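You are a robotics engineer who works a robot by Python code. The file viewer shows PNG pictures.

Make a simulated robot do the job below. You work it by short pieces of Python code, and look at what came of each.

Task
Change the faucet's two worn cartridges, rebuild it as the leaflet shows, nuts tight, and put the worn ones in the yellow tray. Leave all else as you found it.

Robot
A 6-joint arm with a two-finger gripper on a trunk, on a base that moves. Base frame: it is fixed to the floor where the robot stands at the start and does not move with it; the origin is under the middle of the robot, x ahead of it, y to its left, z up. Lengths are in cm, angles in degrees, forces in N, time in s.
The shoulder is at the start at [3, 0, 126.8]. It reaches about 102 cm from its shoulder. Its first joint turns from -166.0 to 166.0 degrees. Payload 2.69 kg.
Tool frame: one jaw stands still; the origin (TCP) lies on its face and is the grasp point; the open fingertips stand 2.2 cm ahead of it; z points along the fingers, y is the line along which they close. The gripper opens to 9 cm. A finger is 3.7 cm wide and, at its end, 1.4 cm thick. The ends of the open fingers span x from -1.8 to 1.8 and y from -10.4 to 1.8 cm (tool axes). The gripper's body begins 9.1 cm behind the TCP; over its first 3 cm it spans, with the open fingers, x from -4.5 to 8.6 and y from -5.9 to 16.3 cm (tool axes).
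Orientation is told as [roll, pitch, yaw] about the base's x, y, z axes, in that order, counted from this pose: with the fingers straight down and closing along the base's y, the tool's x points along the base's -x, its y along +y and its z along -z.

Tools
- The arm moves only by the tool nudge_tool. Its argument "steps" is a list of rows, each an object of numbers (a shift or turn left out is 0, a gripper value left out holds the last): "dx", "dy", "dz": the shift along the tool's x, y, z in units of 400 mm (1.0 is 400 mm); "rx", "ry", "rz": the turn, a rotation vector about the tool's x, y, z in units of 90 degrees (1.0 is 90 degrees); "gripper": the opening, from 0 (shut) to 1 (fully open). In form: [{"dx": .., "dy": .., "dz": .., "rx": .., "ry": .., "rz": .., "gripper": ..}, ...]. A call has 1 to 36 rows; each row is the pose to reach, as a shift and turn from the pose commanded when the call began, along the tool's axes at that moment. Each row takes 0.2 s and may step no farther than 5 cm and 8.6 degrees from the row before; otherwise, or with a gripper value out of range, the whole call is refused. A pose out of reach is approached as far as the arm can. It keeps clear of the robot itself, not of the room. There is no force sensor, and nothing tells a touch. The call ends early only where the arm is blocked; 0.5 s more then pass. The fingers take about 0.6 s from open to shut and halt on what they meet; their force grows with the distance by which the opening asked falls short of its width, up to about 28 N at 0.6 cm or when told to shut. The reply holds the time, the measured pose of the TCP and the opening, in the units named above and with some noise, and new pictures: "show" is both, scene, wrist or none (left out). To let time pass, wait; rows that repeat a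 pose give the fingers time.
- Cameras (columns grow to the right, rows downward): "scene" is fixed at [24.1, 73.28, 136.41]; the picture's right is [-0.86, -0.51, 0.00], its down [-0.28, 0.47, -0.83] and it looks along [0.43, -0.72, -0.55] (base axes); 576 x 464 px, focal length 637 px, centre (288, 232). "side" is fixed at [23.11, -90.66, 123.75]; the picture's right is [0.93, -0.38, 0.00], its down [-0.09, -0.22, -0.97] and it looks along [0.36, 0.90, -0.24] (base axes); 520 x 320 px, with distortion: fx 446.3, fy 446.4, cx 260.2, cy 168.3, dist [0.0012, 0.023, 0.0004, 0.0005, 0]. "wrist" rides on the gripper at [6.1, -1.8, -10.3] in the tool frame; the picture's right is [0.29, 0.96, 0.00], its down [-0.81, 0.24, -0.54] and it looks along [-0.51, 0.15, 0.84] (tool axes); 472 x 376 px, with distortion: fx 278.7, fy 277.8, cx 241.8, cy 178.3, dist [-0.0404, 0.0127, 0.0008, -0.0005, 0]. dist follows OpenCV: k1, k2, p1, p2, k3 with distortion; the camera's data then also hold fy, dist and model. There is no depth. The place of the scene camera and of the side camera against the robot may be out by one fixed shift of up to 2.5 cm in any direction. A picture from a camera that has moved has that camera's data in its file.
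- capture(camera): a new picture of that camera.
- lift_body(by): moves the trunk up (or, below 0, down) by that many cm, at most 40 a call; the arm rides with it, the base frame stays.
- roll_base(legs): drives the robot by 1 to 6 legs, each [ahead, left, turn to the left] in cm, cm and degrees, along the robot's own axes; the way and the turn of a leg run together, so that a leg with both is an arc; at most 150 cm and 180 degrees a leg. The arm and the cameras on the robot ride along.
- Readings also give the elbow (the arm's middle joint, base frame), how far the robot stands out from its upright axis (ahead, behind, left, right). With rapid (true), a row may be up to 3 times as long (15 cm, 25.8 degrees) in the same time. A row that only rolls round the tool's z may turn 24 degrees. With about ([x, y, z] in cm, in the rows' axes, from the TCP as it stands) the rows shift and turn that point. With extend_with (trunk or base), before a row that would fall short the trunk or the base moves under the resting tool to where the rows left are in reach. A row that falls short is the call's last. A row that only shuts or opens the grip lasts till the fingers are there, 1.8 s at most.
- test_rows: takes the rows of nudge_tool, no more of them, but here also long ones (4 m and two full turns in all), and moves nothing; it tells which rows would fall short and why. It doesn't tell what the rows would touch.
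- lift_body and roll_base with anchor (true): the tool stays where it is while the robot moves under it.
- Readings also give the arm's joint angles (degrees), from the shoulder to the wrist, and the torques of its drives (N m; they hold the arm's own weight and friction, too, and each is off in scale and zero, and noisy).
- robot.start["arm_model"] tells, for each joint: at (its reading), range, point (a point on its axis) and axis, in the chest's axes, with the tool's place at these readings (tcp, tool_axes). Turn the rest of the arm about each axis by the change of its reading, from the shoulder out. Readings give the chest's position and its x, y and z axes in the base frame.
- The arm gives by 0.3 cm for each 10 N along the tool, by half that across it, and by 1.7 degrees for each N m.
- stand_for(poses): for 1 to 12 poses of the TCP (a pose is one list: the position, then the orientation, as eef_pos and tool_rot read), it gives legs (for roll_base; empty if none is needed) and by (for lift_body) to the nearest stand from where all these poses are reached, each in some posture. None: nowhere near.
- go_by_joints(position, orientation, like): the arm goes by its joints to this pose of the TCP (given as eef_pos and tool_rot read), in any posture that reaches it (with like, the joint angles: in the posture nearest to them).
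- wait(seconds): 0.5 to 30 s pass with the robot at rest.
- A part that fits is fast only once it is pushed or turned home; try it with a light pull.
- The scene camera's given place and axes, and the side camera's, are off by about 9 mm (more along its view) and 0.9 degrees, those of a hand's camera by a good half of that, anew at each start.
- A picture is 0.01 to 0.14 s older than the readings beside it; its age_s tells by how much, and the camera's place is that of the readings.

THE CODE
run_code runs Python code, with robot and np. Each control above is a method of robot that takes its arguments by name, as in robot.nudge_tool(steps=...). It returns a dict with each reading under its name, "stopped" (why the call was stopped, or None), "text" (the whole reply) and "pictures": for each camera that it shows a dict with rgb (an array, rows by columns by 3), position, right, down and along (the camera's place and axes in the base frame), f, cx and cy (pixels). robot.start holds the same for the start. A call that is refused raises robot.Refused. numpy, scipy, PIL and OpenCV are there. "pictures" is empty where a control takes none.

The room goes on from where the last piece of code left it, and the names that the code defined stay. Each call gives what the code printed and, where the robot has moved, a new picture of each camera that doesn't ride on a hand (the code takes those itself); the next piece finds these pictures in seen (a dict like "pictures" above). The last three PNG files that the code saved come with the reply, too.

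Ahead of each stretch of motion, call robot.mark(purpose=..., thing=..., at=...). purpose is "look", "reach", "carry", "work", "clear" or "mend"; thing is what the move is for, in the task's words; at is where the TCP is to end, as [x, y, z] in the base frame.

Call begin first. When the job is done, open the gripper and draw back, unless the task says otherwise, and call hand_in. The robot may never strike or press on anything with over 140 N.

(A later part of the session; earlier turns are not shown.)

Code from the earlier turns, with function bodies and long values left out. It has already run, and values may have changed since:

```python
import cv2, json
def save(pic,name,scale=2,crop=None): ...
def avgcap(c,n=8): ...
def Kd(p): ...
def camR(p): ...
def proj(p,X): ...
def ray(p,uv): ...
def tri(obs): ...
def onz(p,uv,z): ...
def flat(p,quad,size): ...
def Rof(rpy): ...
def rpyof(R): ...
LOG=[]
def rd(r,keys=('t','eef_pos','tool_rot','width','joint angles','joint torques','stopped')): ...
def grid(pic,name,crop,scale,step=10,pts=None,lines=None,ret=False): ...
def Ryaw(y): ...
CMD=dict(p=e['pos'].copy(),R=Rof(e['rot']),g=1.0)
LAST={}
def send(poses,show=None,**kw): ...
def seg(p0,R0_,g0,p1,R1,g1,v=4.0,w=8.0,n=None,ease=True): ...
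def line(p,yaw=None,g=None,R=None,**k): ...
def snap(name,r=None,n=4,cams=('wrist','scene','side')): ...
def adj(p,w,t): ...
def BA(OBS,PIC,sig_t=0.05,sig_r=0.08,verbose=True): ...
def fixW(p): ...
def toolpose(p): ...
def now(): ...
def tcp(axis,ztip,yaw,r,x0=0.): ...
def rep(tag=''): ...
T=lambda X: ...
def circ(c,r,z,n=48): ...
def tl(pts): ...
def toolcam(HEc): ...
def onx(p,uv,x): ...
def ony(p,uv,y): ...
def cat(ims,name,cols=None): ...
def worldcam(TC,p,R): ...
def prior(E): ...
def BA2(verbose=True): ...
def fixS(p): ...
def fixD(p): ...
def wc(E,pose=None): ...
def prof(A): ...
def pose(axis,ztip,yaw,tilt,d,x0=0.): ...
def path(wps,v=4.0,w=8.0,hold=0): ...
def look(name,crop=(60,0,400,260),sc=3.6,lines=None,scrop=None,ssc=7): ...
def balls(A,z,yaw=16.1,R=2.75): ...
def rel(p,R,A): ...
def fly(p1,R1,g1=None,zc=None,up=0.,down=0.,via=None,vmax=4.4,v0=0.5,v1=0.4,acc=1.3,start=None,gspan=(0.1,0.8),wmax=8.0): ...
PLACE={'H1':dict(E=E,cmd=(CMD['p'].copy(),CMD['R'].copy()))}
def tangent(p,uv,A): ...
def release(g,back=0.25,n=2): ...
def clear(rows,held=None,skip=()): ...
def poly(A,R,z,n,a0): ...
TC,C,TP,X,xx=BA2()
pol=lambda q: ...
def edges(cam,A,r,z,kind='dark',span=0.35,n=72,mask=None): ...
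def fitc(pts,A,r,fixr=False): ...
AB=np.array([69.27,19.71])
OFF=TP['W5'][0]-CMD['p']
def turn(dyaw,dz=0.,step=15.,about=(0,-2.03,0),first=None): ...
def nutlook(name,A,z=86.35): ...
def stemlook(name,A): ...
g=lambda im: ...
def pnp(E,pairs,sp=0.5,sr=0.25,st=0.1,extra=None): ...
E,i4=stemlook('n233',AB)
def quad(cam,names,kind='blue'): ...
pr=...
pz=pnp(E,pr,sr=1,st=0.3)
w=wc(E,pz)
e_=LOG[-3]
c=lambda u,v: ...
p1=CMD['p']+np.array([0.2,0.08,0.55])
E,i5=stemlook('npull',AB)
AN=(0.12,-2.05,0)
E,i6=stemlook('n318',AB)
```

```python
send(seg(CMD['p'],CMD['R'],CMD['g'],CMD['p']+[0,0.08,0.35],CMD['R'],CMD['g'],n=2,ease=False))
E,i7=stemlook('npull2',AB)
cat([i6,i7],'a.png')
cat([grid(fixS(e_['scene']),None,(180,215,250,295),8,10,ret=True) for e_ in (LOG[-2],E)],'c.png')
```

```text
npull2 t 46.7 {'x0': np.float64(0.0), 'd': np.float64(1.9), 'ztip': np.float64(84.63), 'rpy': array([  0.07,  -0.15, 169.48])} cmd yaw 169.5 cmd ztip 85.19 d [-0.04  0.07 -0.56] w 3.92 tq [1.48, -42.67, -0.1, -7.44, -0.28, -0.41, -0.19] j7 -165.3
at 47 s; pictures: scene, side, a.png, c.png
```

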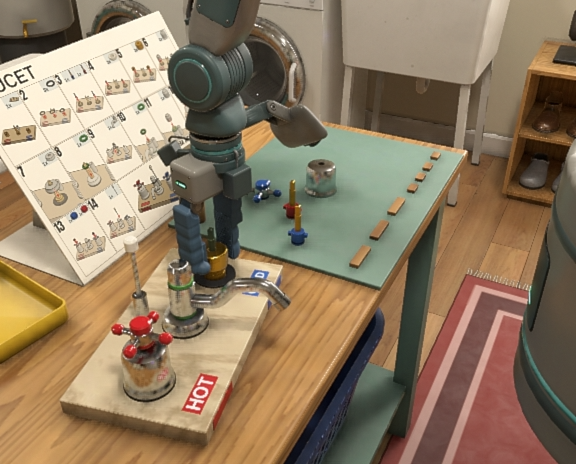

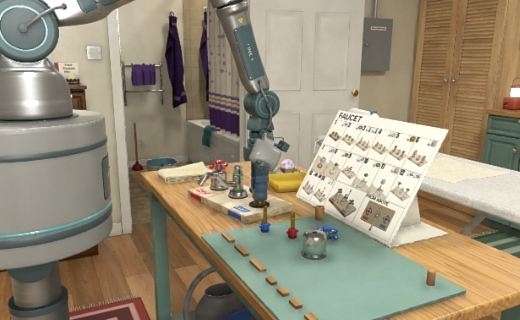

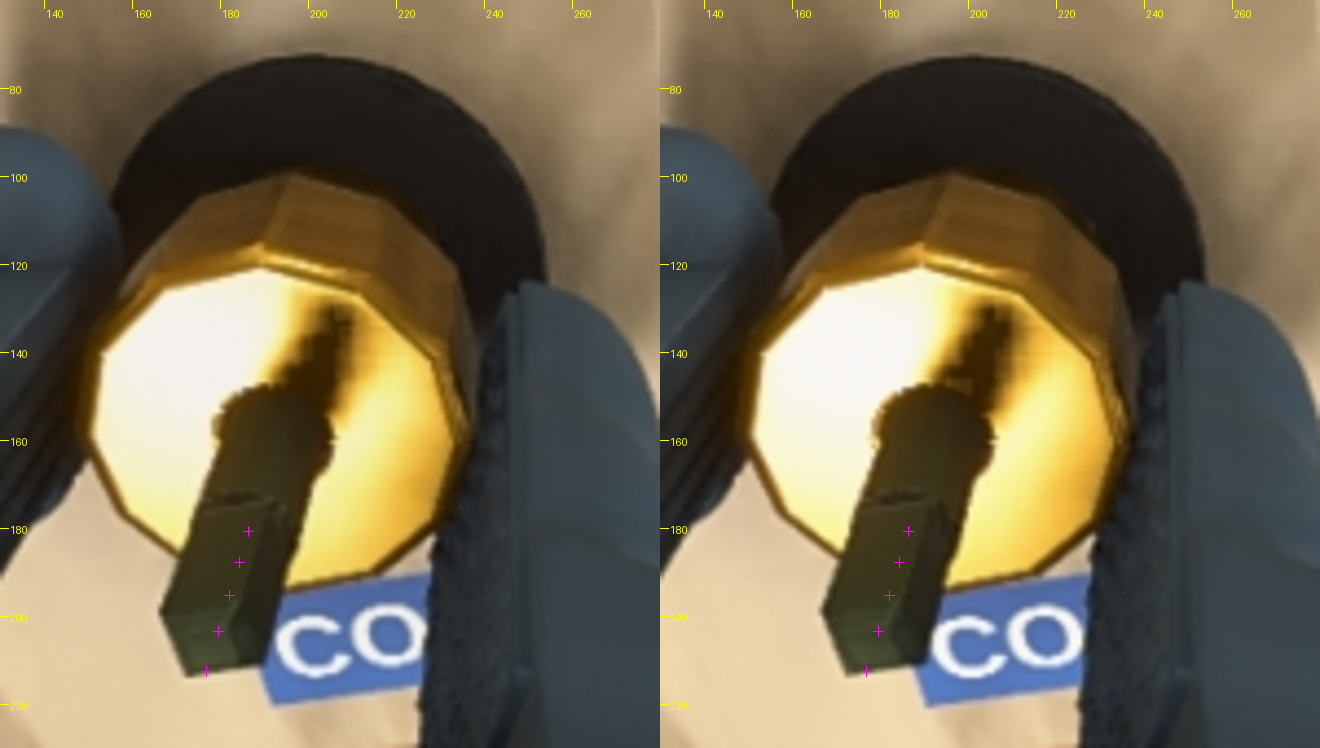

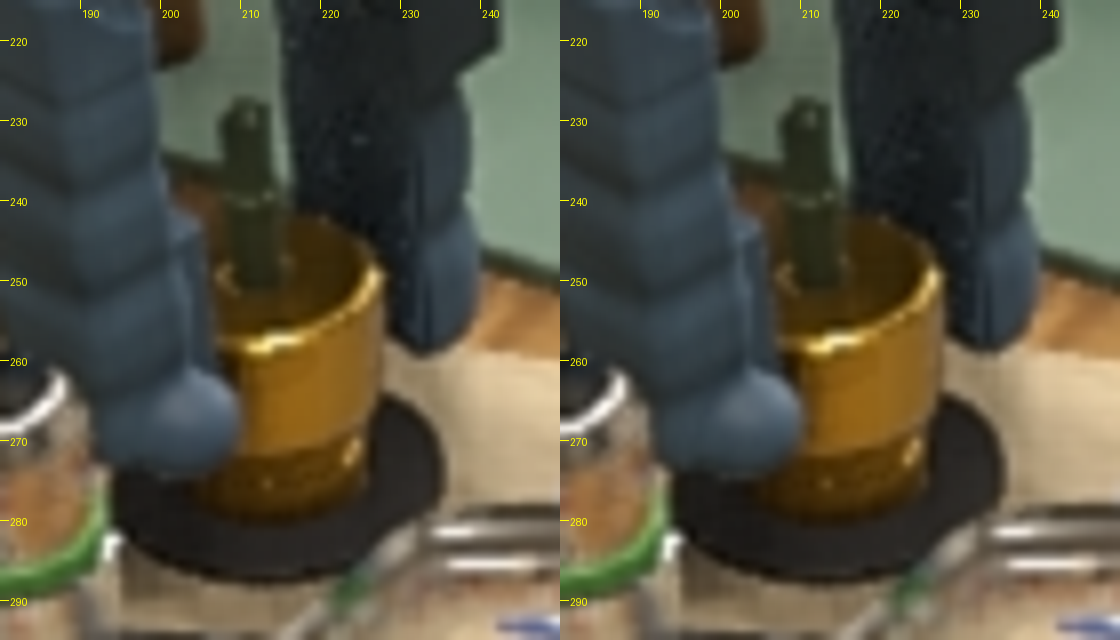

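```python
ACB=(CMD['p']+CMD['R']@np.array(AN))[:2]+OFF[:2]+[0,0.03]; print(ACB)
def orbit(A,y0,y1,z0,z1,d0,d1,dm,g0,gm,g1,step=16.5,x0=0.):
    """swing the open hand round the nut"""
    n=int(np.ceil(abs(y1-y0)/step))+2; out=[]
    v=np.ones(n); v[[0,-1]]=0.3; v[[1,-2]]=0.7; fr=np.cumsum(v)/v.sum()
    for k,f in enumerate(fr):
        e=np.clip((n-1-k)/3,0,1); p,R=pose(A,z0+(z1-z0)*min(1,f*3),y0+(y1-y0)*f,0,d1+(dm-d1)*e,x0); out.append((p-OFF,R,(g1+(gm-g1)*e)/9.,y0+(y1-y0)*f))
    return out
def send_yaw(rows,y0,**kw):
    """upright poses, with the yaw counted on past 180"""
    st=[]
    for p,R,g,y in rows:
        d=CMD['R'].T@(p-CMD['p'])/40.; st.append(dict(dx=float(d[0]),dy=float(d[1]),dz=float(d[2]),rz=float(-(y-y0)/90.),gripper=float(g)))
    r=robot.nudge_tool(steps=st,**kw); LAST['r']=r; CMD.update(p=rows[-1][0].copy(),R=rows[-1][1].copy(),g=rows[-1][2])
    if r['stopped']: print('STOPPED',r['text'])
    return r
def regrip(A,y0,y1,z0,z1,x0=0.05):
    p,R=pose(A,z0,y0,0,2.05,0.12); pb,_=pose(A,z0,y0,0,2.7,x0)
    send([(p-OFF,R,CMD['g']),(p-OFF,R,5.0/9),((p+pb)/2-OFF,R,5.2/9),(pb-OFF,R,5.4/9)])
    send_yaw(orbit(A,y0,y1,z0,z1,2.7,2.35,2.7,5.4,5.4,4.7,x0=x0),y0,rapid=True)
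regrip(ACB,169.5,-160.5,84.63,84.55)
E=look('regrip1',lines=[circ(AB,2.92,82.4),poly(AB,2.07,86.47,12,16.5+318),circ(AB,0.4,90.0)],crop=(110,40,330,240),sc=5.5); print(rel(*prior(E),ACB),E['q'])
print('gasket',fitc(edges(wc(E),AB,2.92,82.4),AB,2.92,True))
```

```text
[69.46 19.8 ]
regrip1 t 53.1 tool [70.35 17.66 86.79] [   0.13    0.06 -160.72] cmd+off [70.2  17.57 86.75] [   0.     0.  -160.5] d [0.15 0.08 0.04] w 4.67 tq [-0.96, -33.87, -0.35, -5.82, -0.13, -0.32, -0.3]
{'x0': np.float64(-0.13), 'd': np.float64(2.32), 'ztip': np.float64(84.59), 'rpy': array([   0.13,    0.06, -160.72])} [-3.6, 59.8, 0.0, 98.9, 0.1, 21.0, 164.2]
gasket (array([69.38, 19.8 ,  2.92]), 42, 0.014)
at 53 s; pictures: scene, side, a.png, b.png
```

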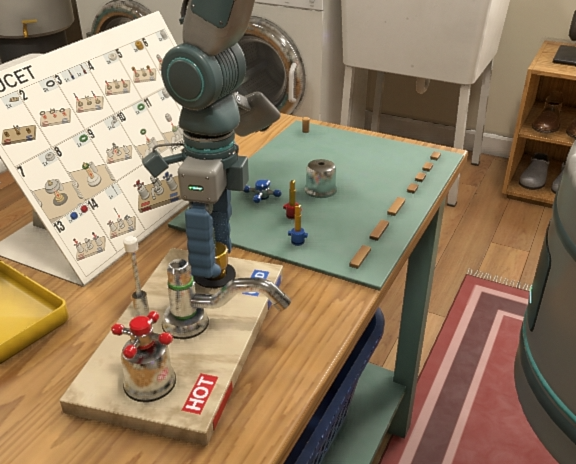

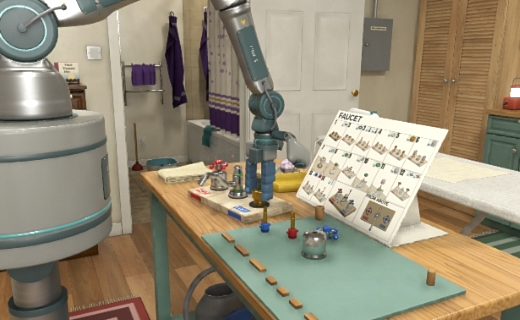

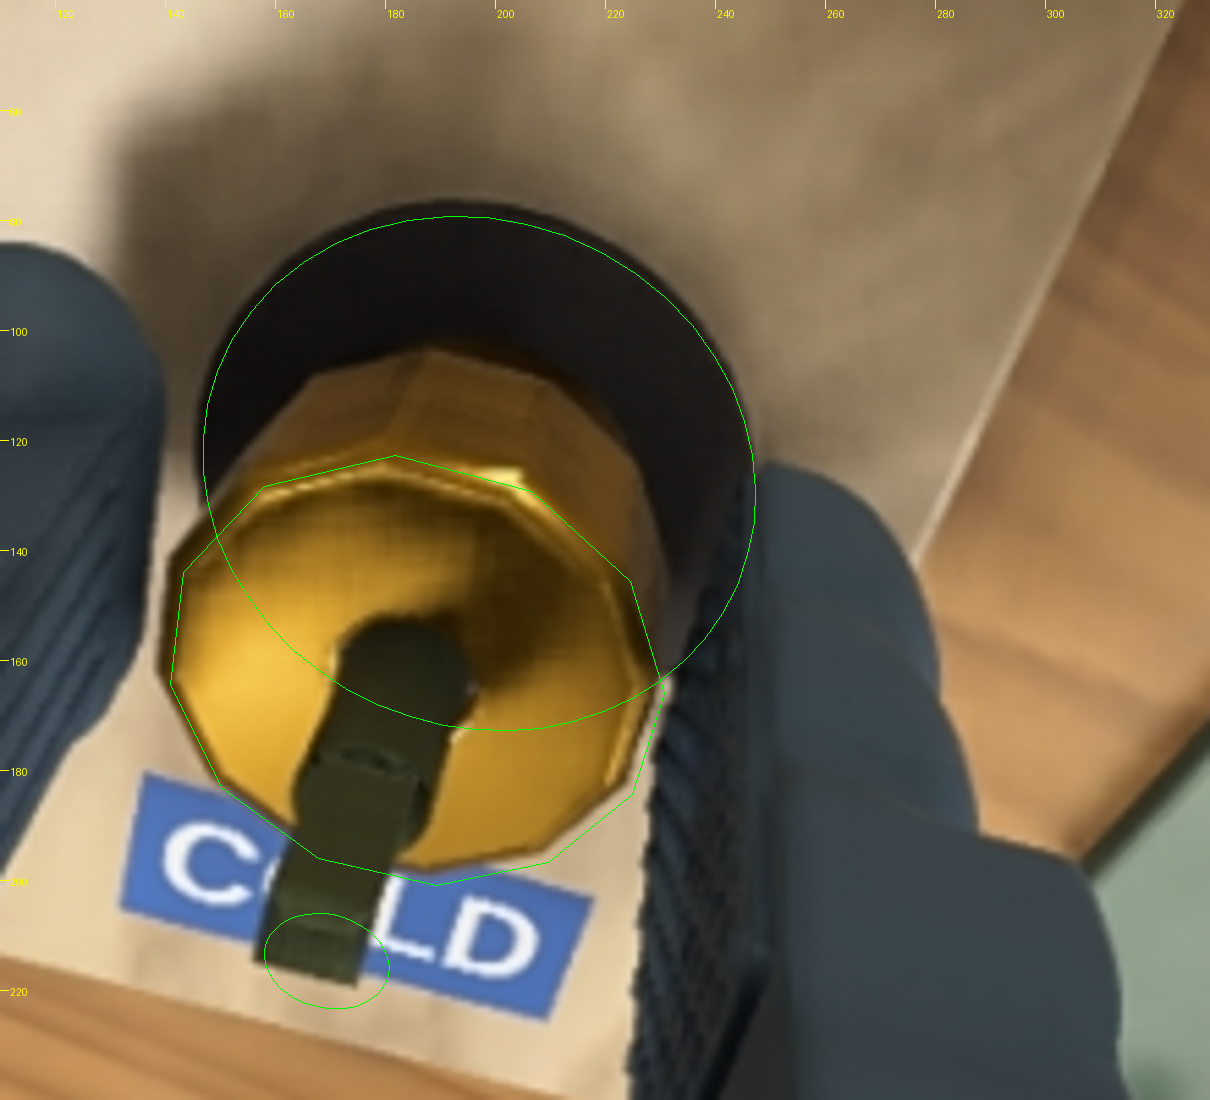

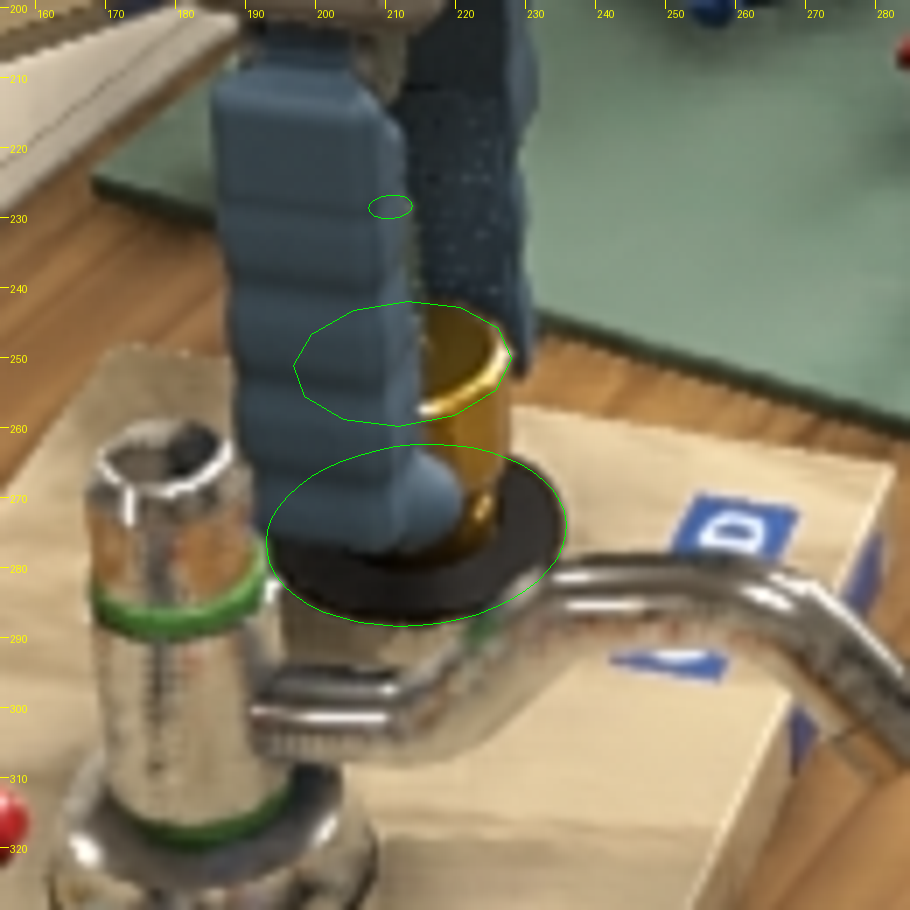

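```python
DEL=np.array([0.045,0.05])
def axis_seen(E,A,dl=DEL):
    f=fitc(edges(wc(E),A,2.92,82.4),A,2.92,True); f=fitc(edges(wc(E),f[0][:2],2.92,82.4,span=0.2),f[0][:2],2.92,True); return f[0][:2]+dl
def shift_to(E,Aseen,x0,d,ztip):
    """move by what the picture says is lacking"""
    p,R=prior(E); r=rel(p,R,Aseen); Ry=Ryaw(rpyof(R)[2]); return Ry@np.array([-(x0-r['x0']),d-r['d'],0])+[0,0,ztip-r['ztip']]
A_=axis_seen(E,AB); dv=shift_to(E,A_,0.0,2.05,84.55); print(rel(*prior(E),A_),dv)
p1=CMD['p']+dv
send([(CMD['p']+dv*0.7,CMD['R'],4.4/9),(p1,CMD['R'],4.2/9),(p1,CMD['R'],2.8/9)])
E,i0=stemlook('grip2',AB); r_=rel(*prior(E),axis_seen(E,AB)); print(r_)
AN=(float(r_['x0']),-2.05,0)
turn(110,0.3,8.5,about=AN); E,i1=stemlook('n428',AB); print(rel(*prior(E),axis_seen(E,AB)))
cat([i0,i1],'a.png')
cat([grid(fixS(e_['scene']),None,(180,215,250,295),8,10,ret=True) for e_ in (PLACE['B1']['E'],E)],'c.png')
```

```text
{'x0': np.float64(-0.15), 'd': np.float64(2.39), 'ztip': np.float64(84.59), 'rpy': array([   0.13,    0.06, -160.72])} [-0.25  0.27 -0.04]
grip2 t 54.3 {'x0': np.float64(-0.16), 'd': np.float64(1.93), 'ztip': np.float64(84.36), 'rpy': array([  -0.02,   -0.07, -160.55])} cmd yaw -160.5 cmd ztip 84.51 d [ 0.11  0.1  -0.15] w 3.92 tq [-0.03, -35.65, -0.81, -5.36, -0.2, -0.37, -0.2] j7 164.6
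{'x0': np.float64(0.05), 'd': np.float64(2.04), 'ztip': np.float64(84.36), 'rpy': array([  -0.02,   -0.07, -160.55])}
n428 t 57.3 {'x0': np.float64(0.17), 'd': np.float64(2.1), 'ztip': np.float64(84.51), 'rpy': array([  0.03,  -0.31, -50.23])} cmd yaw -50.5 cmd ztip 84.81 d [ 0.06 -0.12 -0.3 ] w 3.92 tq [-0.47, -44.26, -0.43, -8.43, -0.16, -0.74, -0.25] j7 58.2
{'x0': np.float64(0.02), 'd': np.float64(2.05), 'ztip': np.float64(84.51), 'rpy': array([  0.03,  -0.31, -50.23])}
at 57 s; pictures: scene, side, a.png, c.png
```

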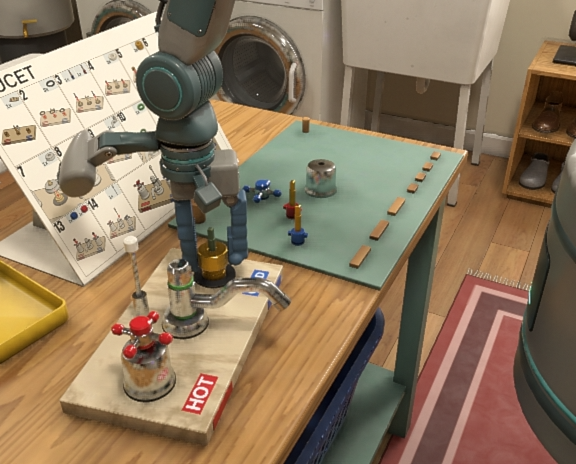

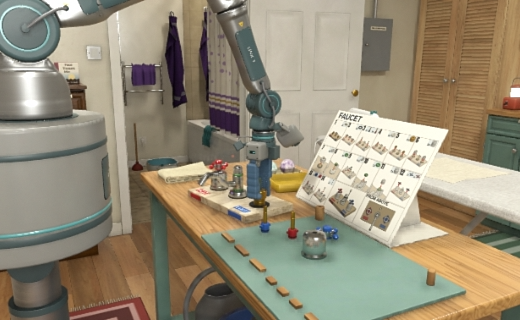

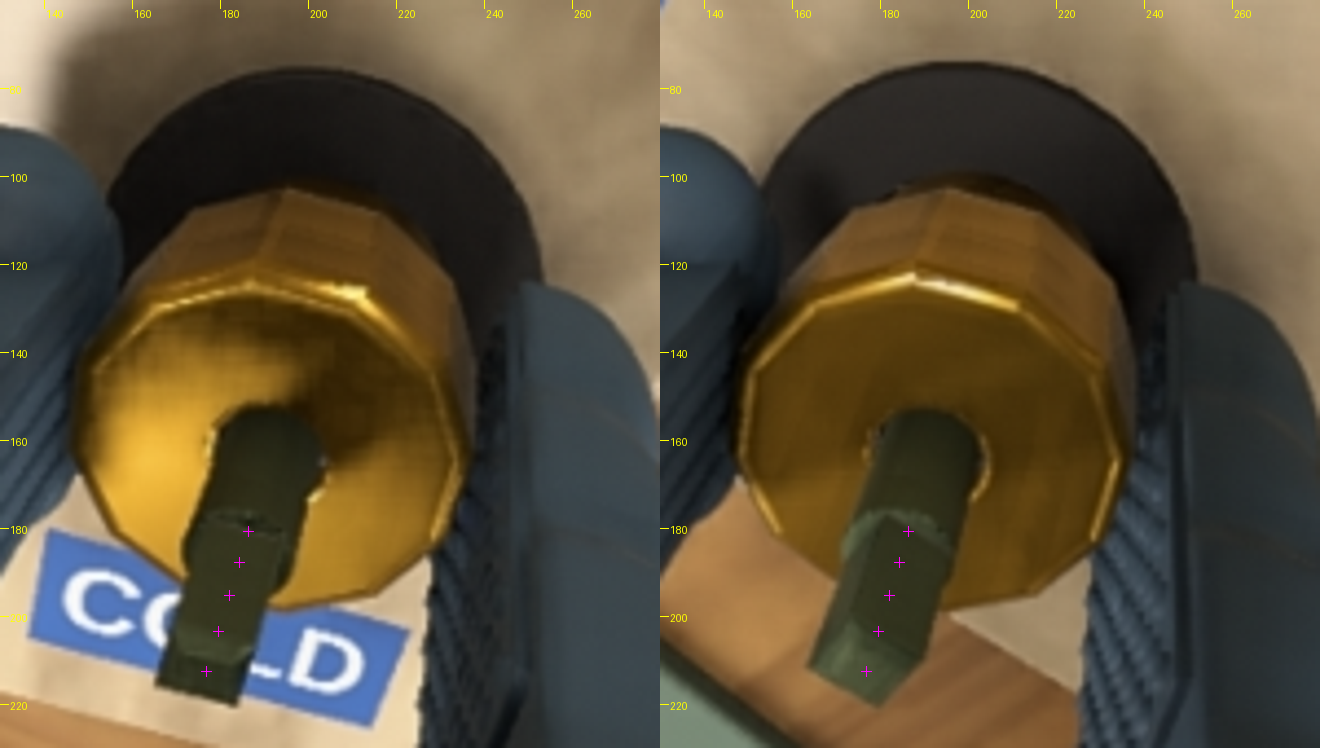

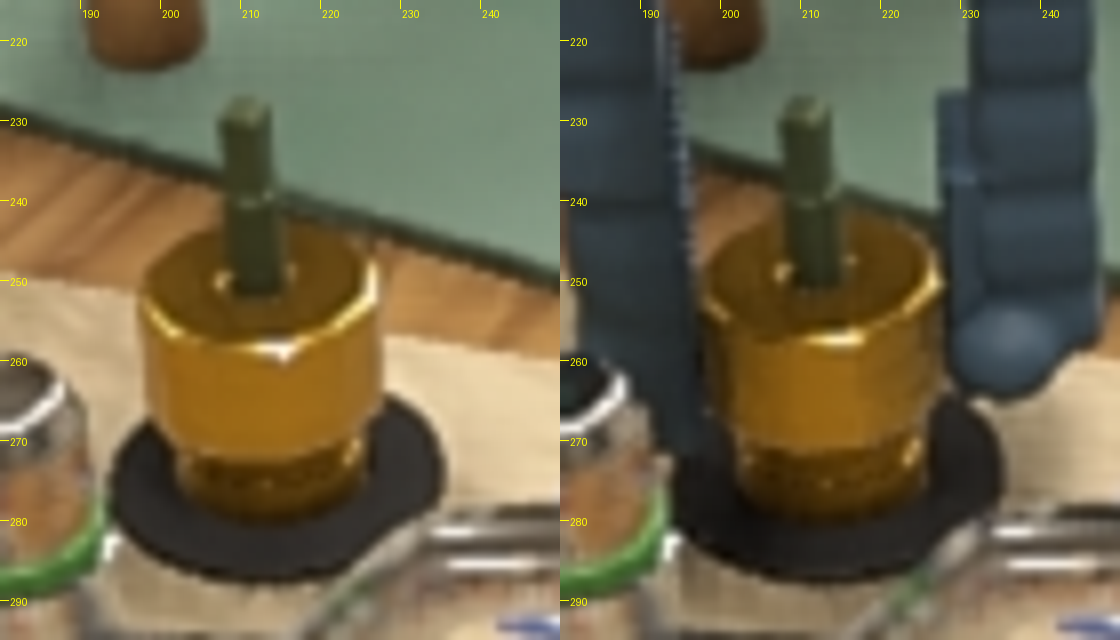

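```python
turn(110,-0.03,8.5,about=AN); E,i2=stemlook('n538',AB); print(rel(*prior(E),axis_seen(E,AB)))
cat([i1,i2],'a.png')
cat([grid(fixS(e_['scene']),None,(180,215,250,295),8,10,ret=True) for e_ in (PLACE['B1']['E'],E)],'c.png')
```

```text
n538 t 60.2 {'x0': np.float64(0.18), 'd': np.float64(1.87), 'ztip': np.float64(84.5), 'rpy': array([ 0.05, -0.28, 59.57])} cmd yaw 59.5 cmd ztip 84.78 d [ 0.18 -0.07 -0.28] w 3.92 tq [-2.14, -38.44, -0.71, -5.34, 0.12, 0.27, -0.21] j7 -53.1
{'x0': np.float64(0.05), 'd': np.float64(2.06), 'ztip': np.float64(84.5), 'rpy': array([ 0.05, -0.28, 59.57])}
at 60 s; pictures: scene, side, a.png, c.png
```

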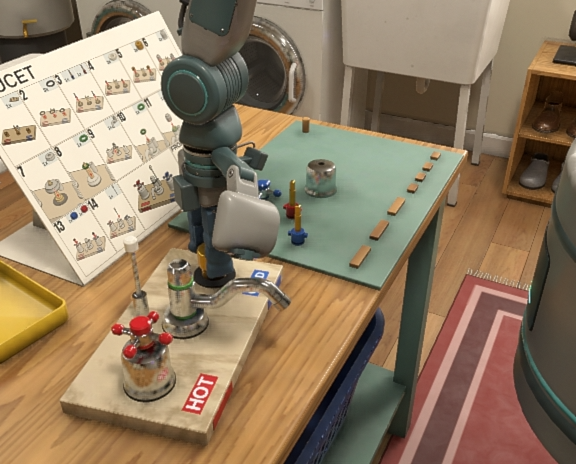

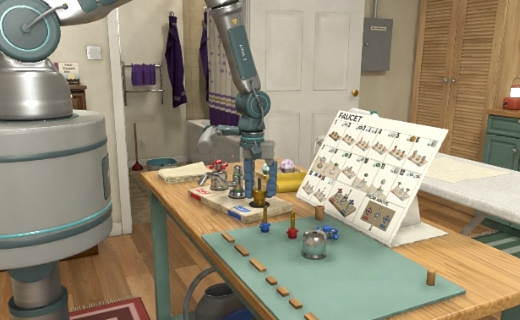

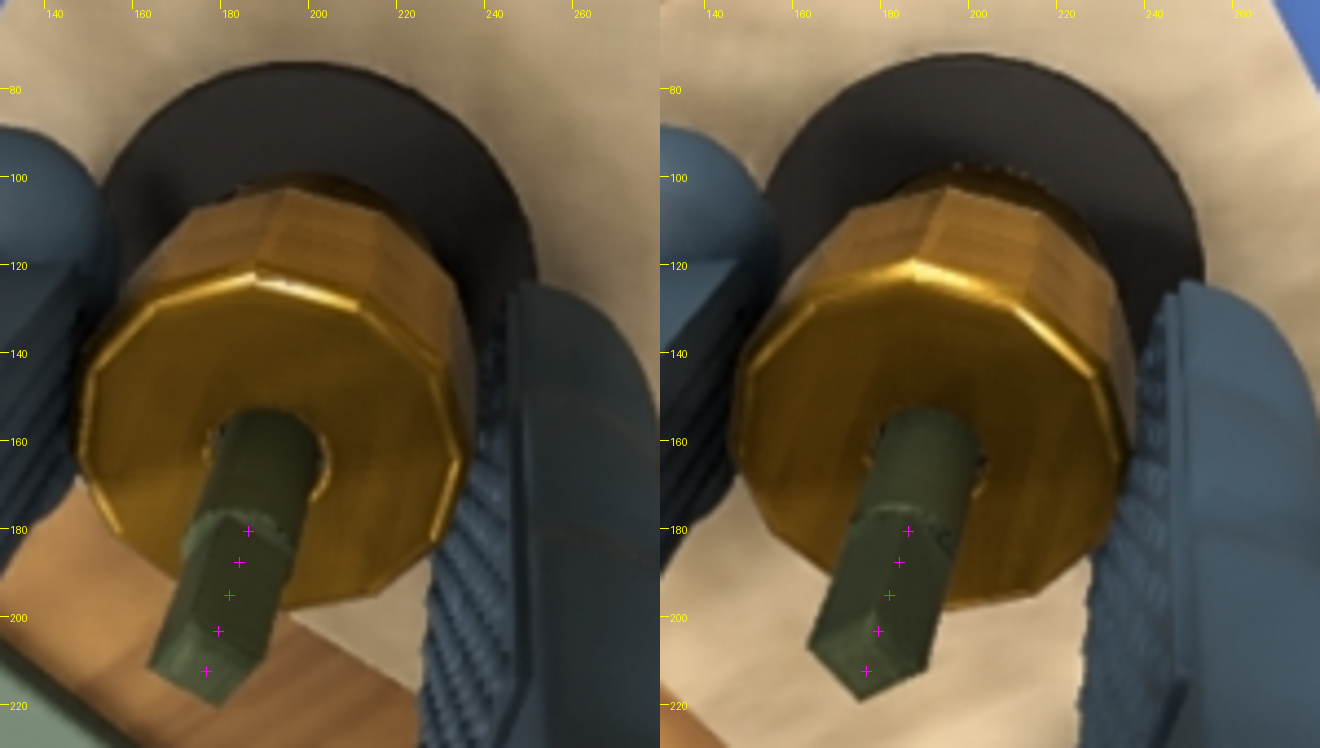

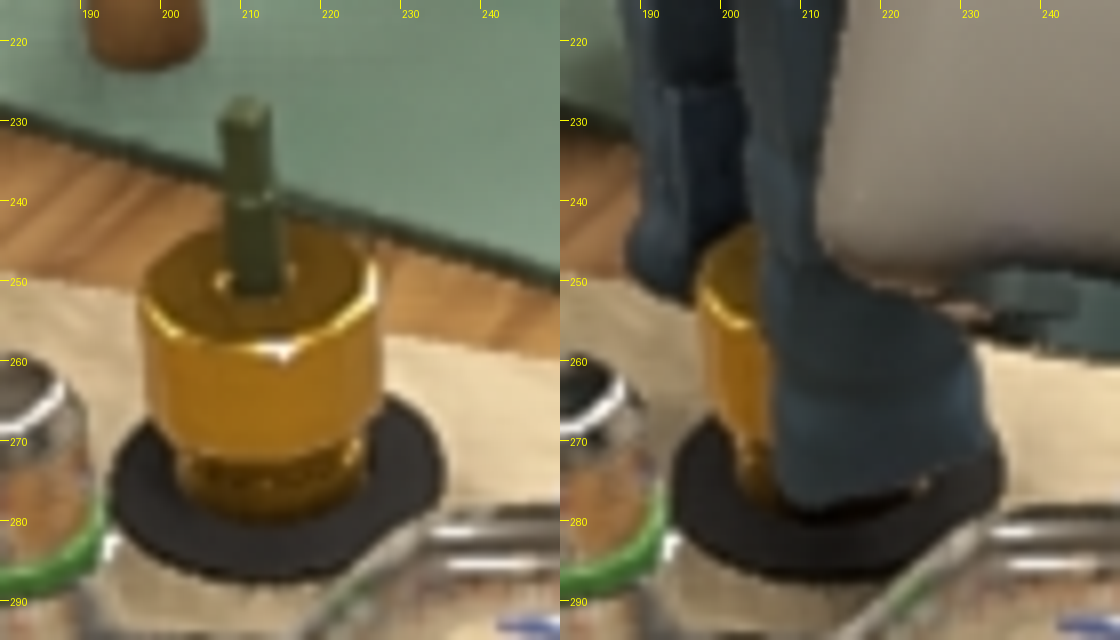

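```python
turn(110,0.08,8.5,about=AN); E,i3=stemlook('n648',AB); print(rel(*prior(E),axis_seen(E,AB)))
cat([i2,i3],'a.png')
cat([grid(fixS(e_['scene']),None,(180,215,250,295),8,10,ret=True) for e_ in (PLACE['B1']['E'],E)],'c.png')
```

```text
n648 t 63.2 {'x0': np.float64(-0.11), 'd': np.float64(1.87), 'ztip': np.float64(84.61), 'rpy': array([ -0.02,   0.08, 169.73])} cmd yaw 169.5 cmd ztip 84.86 d [ 0.15  0.07 -0.25] w 3.92 tq [-0.33, -37.93, -0.52, -4.77, -0.08, 0.24, -0.24] j7 -165.8
{'x0': np.float64(0.04), 'd': np.float64(2.04), 'ztip': np.float64(84.61), 'rpy': array([ -0.02,   0.08, 169.73])}
at 63 s; pictures: scene, side, a.png, c.png
```

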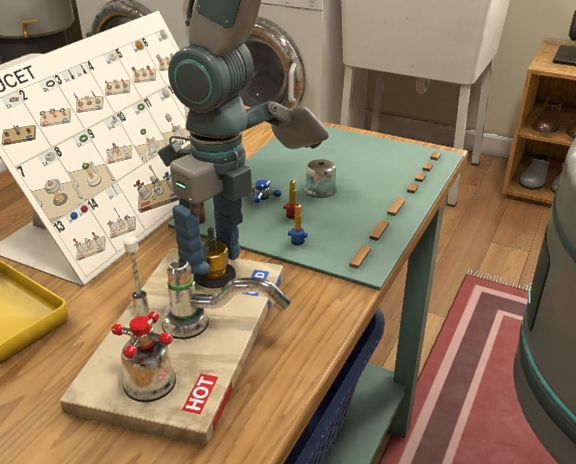

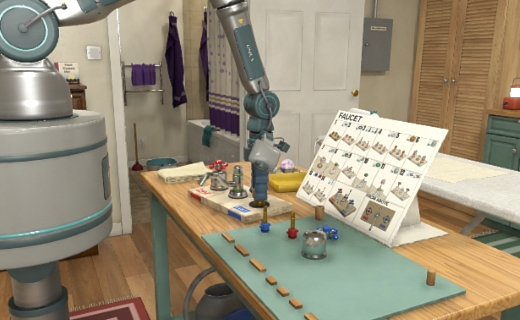

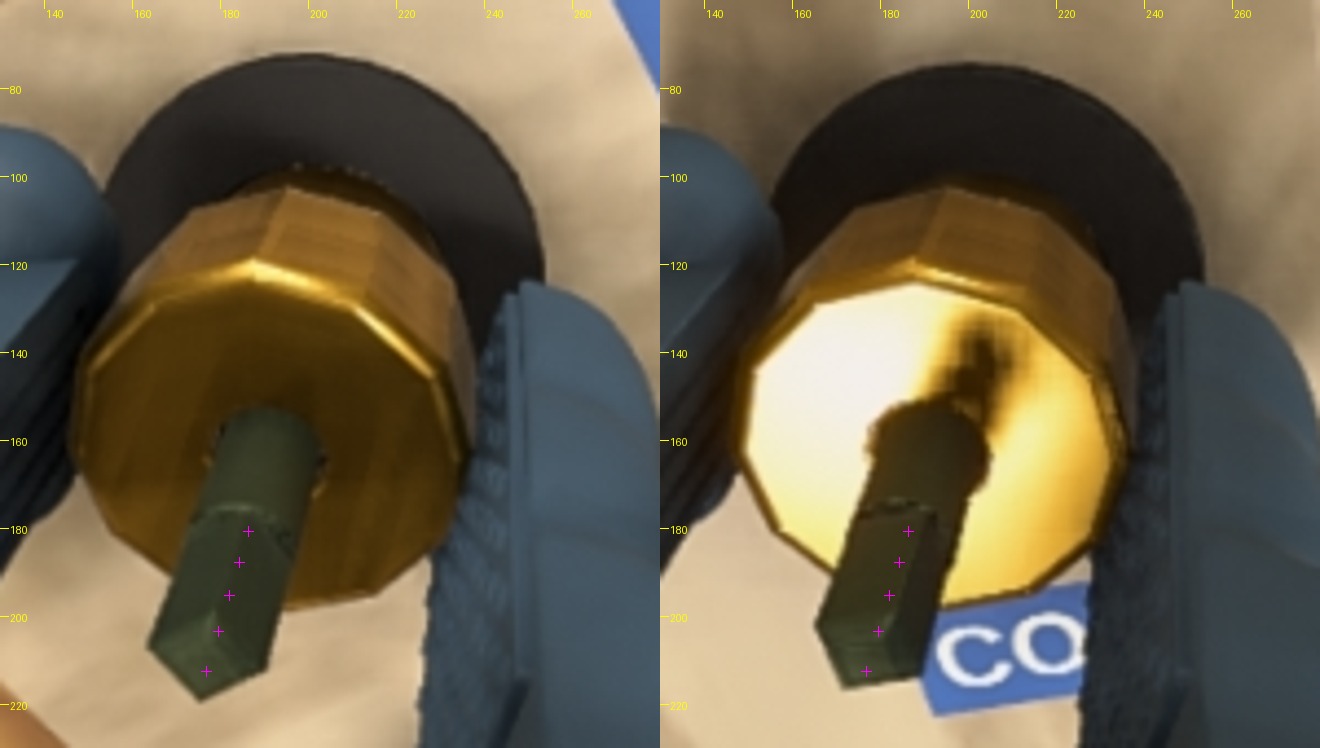

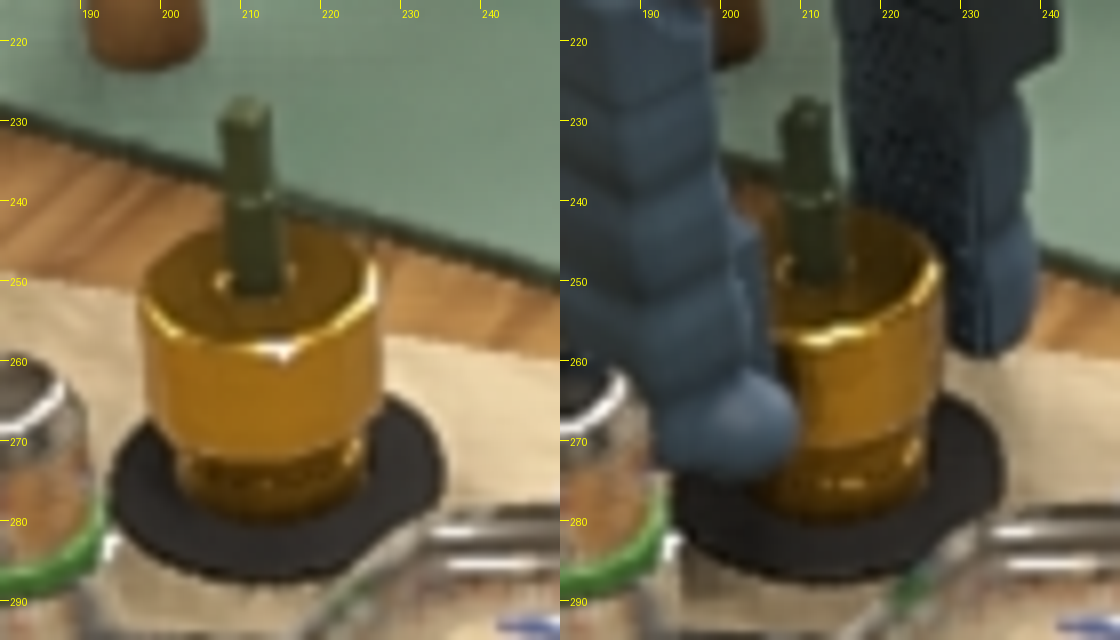

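```python
send(seg(CMD['p'],CMD['R'],CMD['g'],CMD['p']+[0.08,0.04,0.3],CMD['R'],CMD['g'],n=2,ease=False))
E,i4=stemlook('npull3',AB)
cat([i3,i4],'a.png')
```

```text
npull3 t 63.7 {'x0': np.float64(-0.11), 'd': np.float64(1.87), 'ztip': np.float64(84.62), 'rpy': array([  0.15,   0.08, 169.6 ])} cmd yaw 169.5 cmd ztip 85.16 d [ 0.07  0.03 -0.54] w 3.92 tq [-0.12, -43.89, -0.41, -6.36, -0.05, 0.03, -0.26] j7 -165.2
at 64 s; pictures: scene, side, a.png
```

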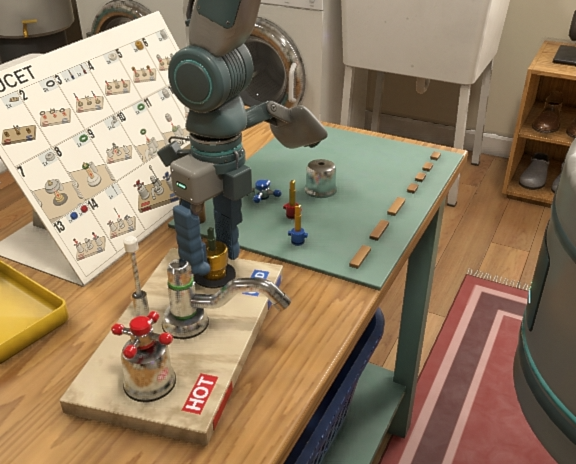

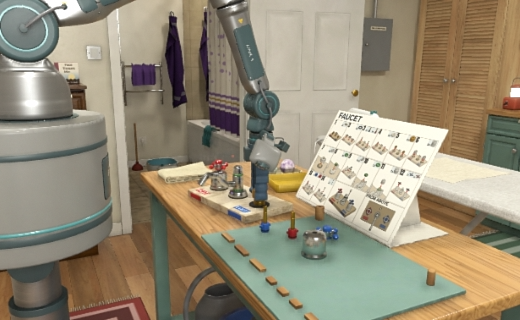

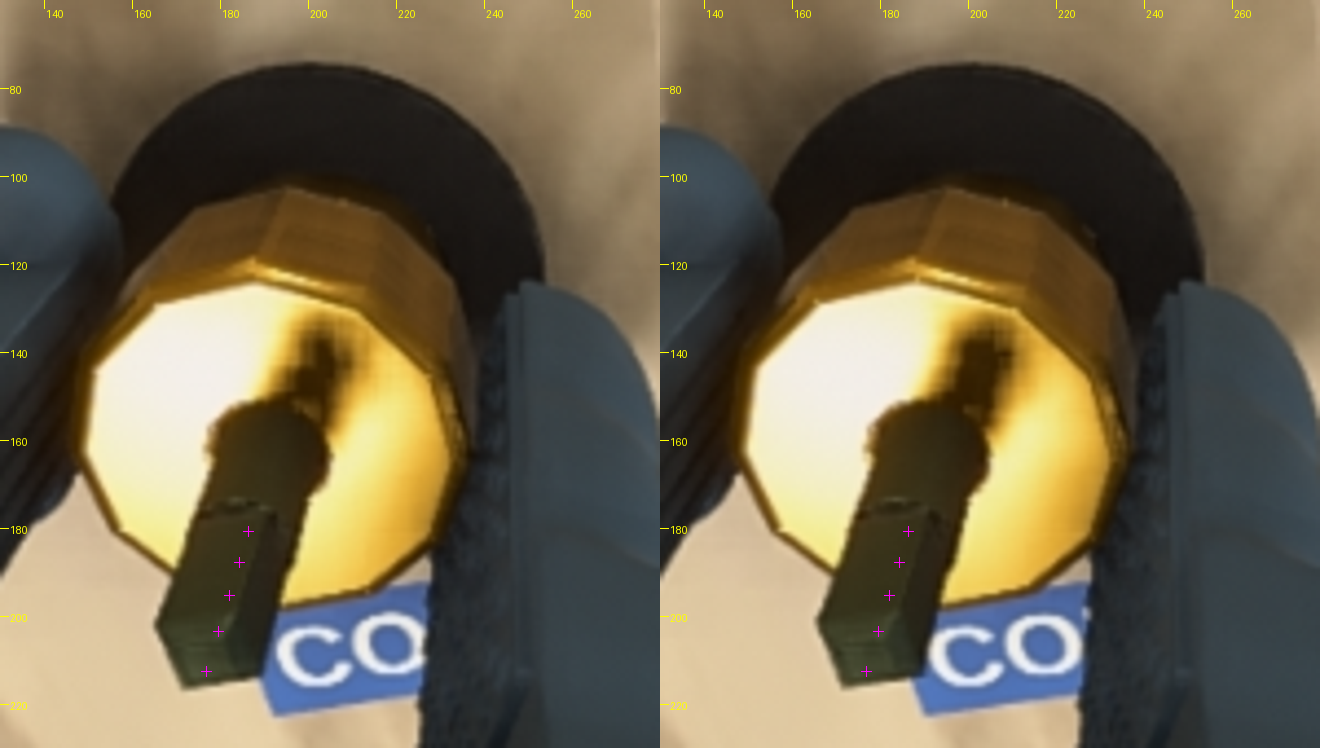

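```python
def closeN(E,A,ztip,x0=0.0):
    A_=axis_seen(E,A); dv=shift_to(E,A_,x0,2.05,ztip); print('seen',rel(*prior(E),A_),dv); p1=CMD['p']+dv
    send([(CMD['p']+dv*0.7,CMD['R'],4.4/9),(p1,CMD['R'],4.2/9),(p1,CMD['R'],2.8/9)])
    E,im=stemlook('grip',A); r_=rel(*prior(E),axis_seen(E,A)); print(r_); return E,im,(float(r_['x0']),-2.05,0)
ACB=(CMD['p']+CMD['R']@np.array(AN))[:2]+OFF[:2]; print(ACB)
def regrip(A,y0,y1,z0,z1,x0=0.0,xin=0.05):
    p,R=pose(A,z0,y0,0,2.05,xin); pb,_=pose(A,z0,y0,0,2.7,x0)
    send([(p-OFF,R,CMD['g']),(p-OFF,R,5.0/9),(pb-OFF,R,5.4/9)])
    send_yaw(orbit(A,y0,y1,z0,z1,2.7,2.35,2.7,5.4,5.4,4.7,x0=x0),y0,rapid=True)
regrip(ACB,169.5,-160.5,84.68,84.72)
E=snap('regrip2'); E,i0,AN=closeN(E,AB,84.72)
turn(93,0.3,8.5,about=AN); E,i1=stemlook('n741',AB); print(rel(*prior(E),axis_seen(E,AB)))
cat([i0,i1],'a.png')
cat([grid(fixS(e_['scene']),None,(180,215,250,295),8,10,ret=True) for e_ in (PLACE['B1']['E'],E)],'c.png')
```

```text
[69.39 19.83]
seen {'x0': np.float64(-0.08), 'd': np.float64(2.4), 'ztip': np.float64(84.65), 'rpy': array([   0.07,    0.1 , -160.48])} [-0.19  0.3   0.07]
grip t 71.2 {'x0': np.float64(-0.18), 'd': np.float64(2.01), 'ztip': np.float64(84.78), 'rpy': array([   0.06,   -0.04, -160.52])} cmd yaw -160.5 cmd ztip 84.79 d [ 0.13 -0.05 -0.01] w 3.91 tq [-1.55, -35.3, 0.04, -5.11, 0.06, -0.13, -0.05] j7 164.6
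{'x0': np.float64(-0.02), 'd': np.float64(2.05), 'ztip': np.float64(84.78), 'rpy': array([   0.06,   -0.04, -160.52])}
n741 t 73.8 {'x0': np.float64(-0.06), 'd': np.float64(2.06), 'ztip': np.float64(84.83), 'rpy': array([  0.01,  -0.06, -67.38])} cmd yaw -67.5 cmd ztip 85.09 d [-0.02 -0.09 -0.26] w 3.9 tq [-2.0, -38.97, 0.17, -4.98, 0.08, 0.14, -0.11] j7 74.2
{'x0': np.float64(-0.04), 'd': np.float64(2.05), 'ztip': np.float64(84.83), 'rpy': array([  0.01,  -0.06, -67.38])}
at 74 s; pictures: scene, side, a.png, c.png
```

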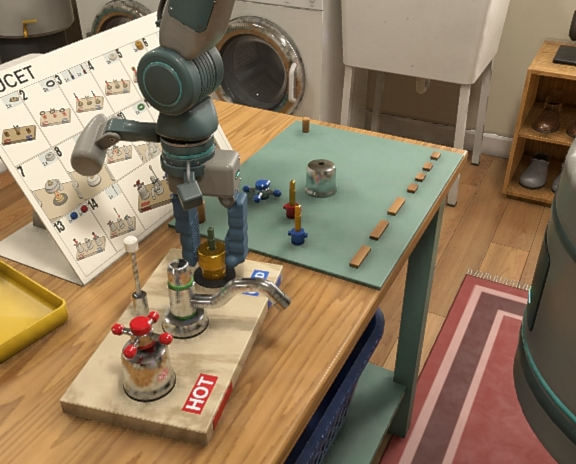

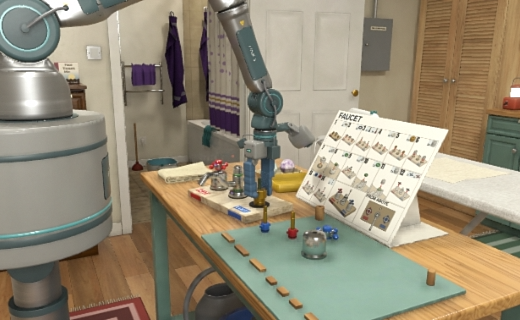

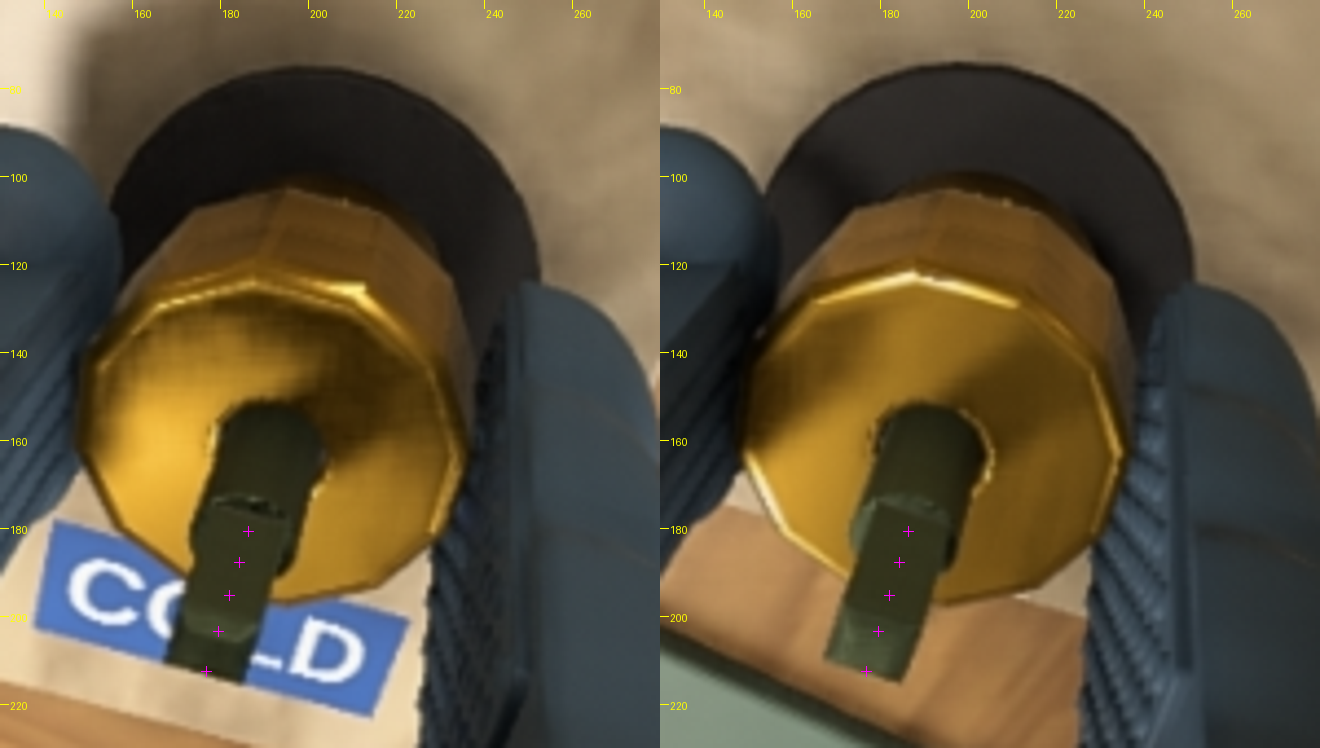

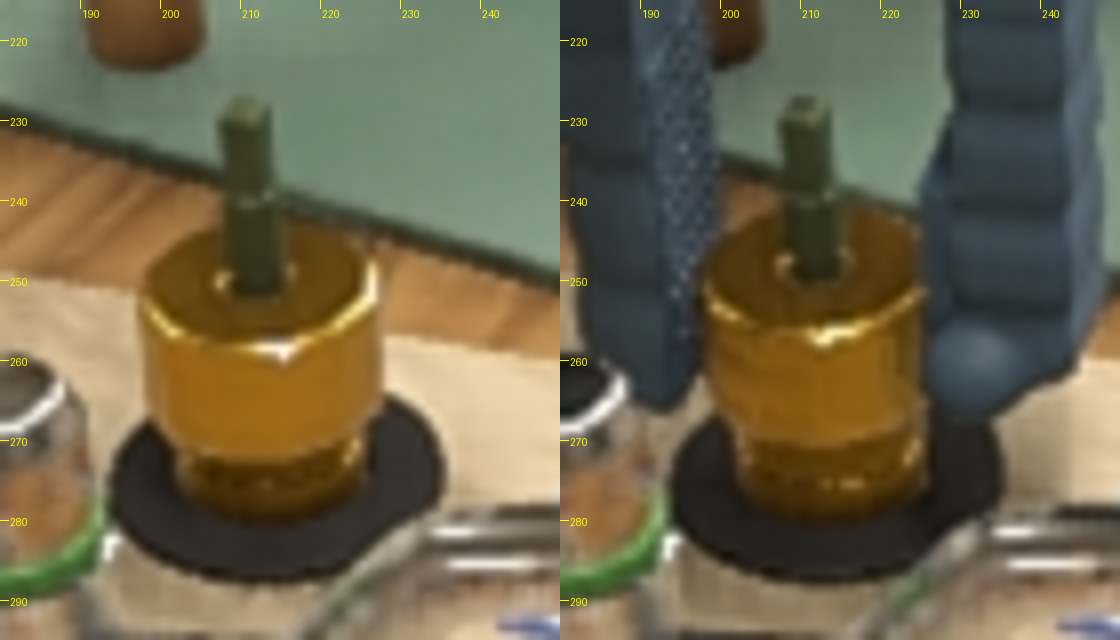

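```python
turn(170,0.1,8.5,about=AN); E,i2=stemlook('n911',AB); print(rel(*prior(E),axis_seen(E,AB)))
cat([i1,i2],'a.png')
cat([grid(fixS(e_['scene']),None,(180,215,250,295),8,10,ret=True) for e_ in (PLACE['B1']['E'],E)],'c.png')
```

```text
n911 t 78.3 {'x0': np.float64(0.07), 'd': np.float64(1.84), 'ztip': np.float64(84.86), 'rpy': array([  0.04,   0.18, 102.69])} cmd yaw 102.5 cmd ztip 85.19 d [ 0.18 -0.01 -0.33] w 3.92 tq [-2.15, -36.9, 0.05, -3.79, -0.03, 0.45, -0.17] j7 -96.6
{'x0': np.float64(-0.01), 'd': np.float64(2.06), 'ztip': np.float64(84.86), 'rpy': array([  0.04,   0.18, 102.69])}
at 78 s; pictures: scene, side, a.png, c.png
```

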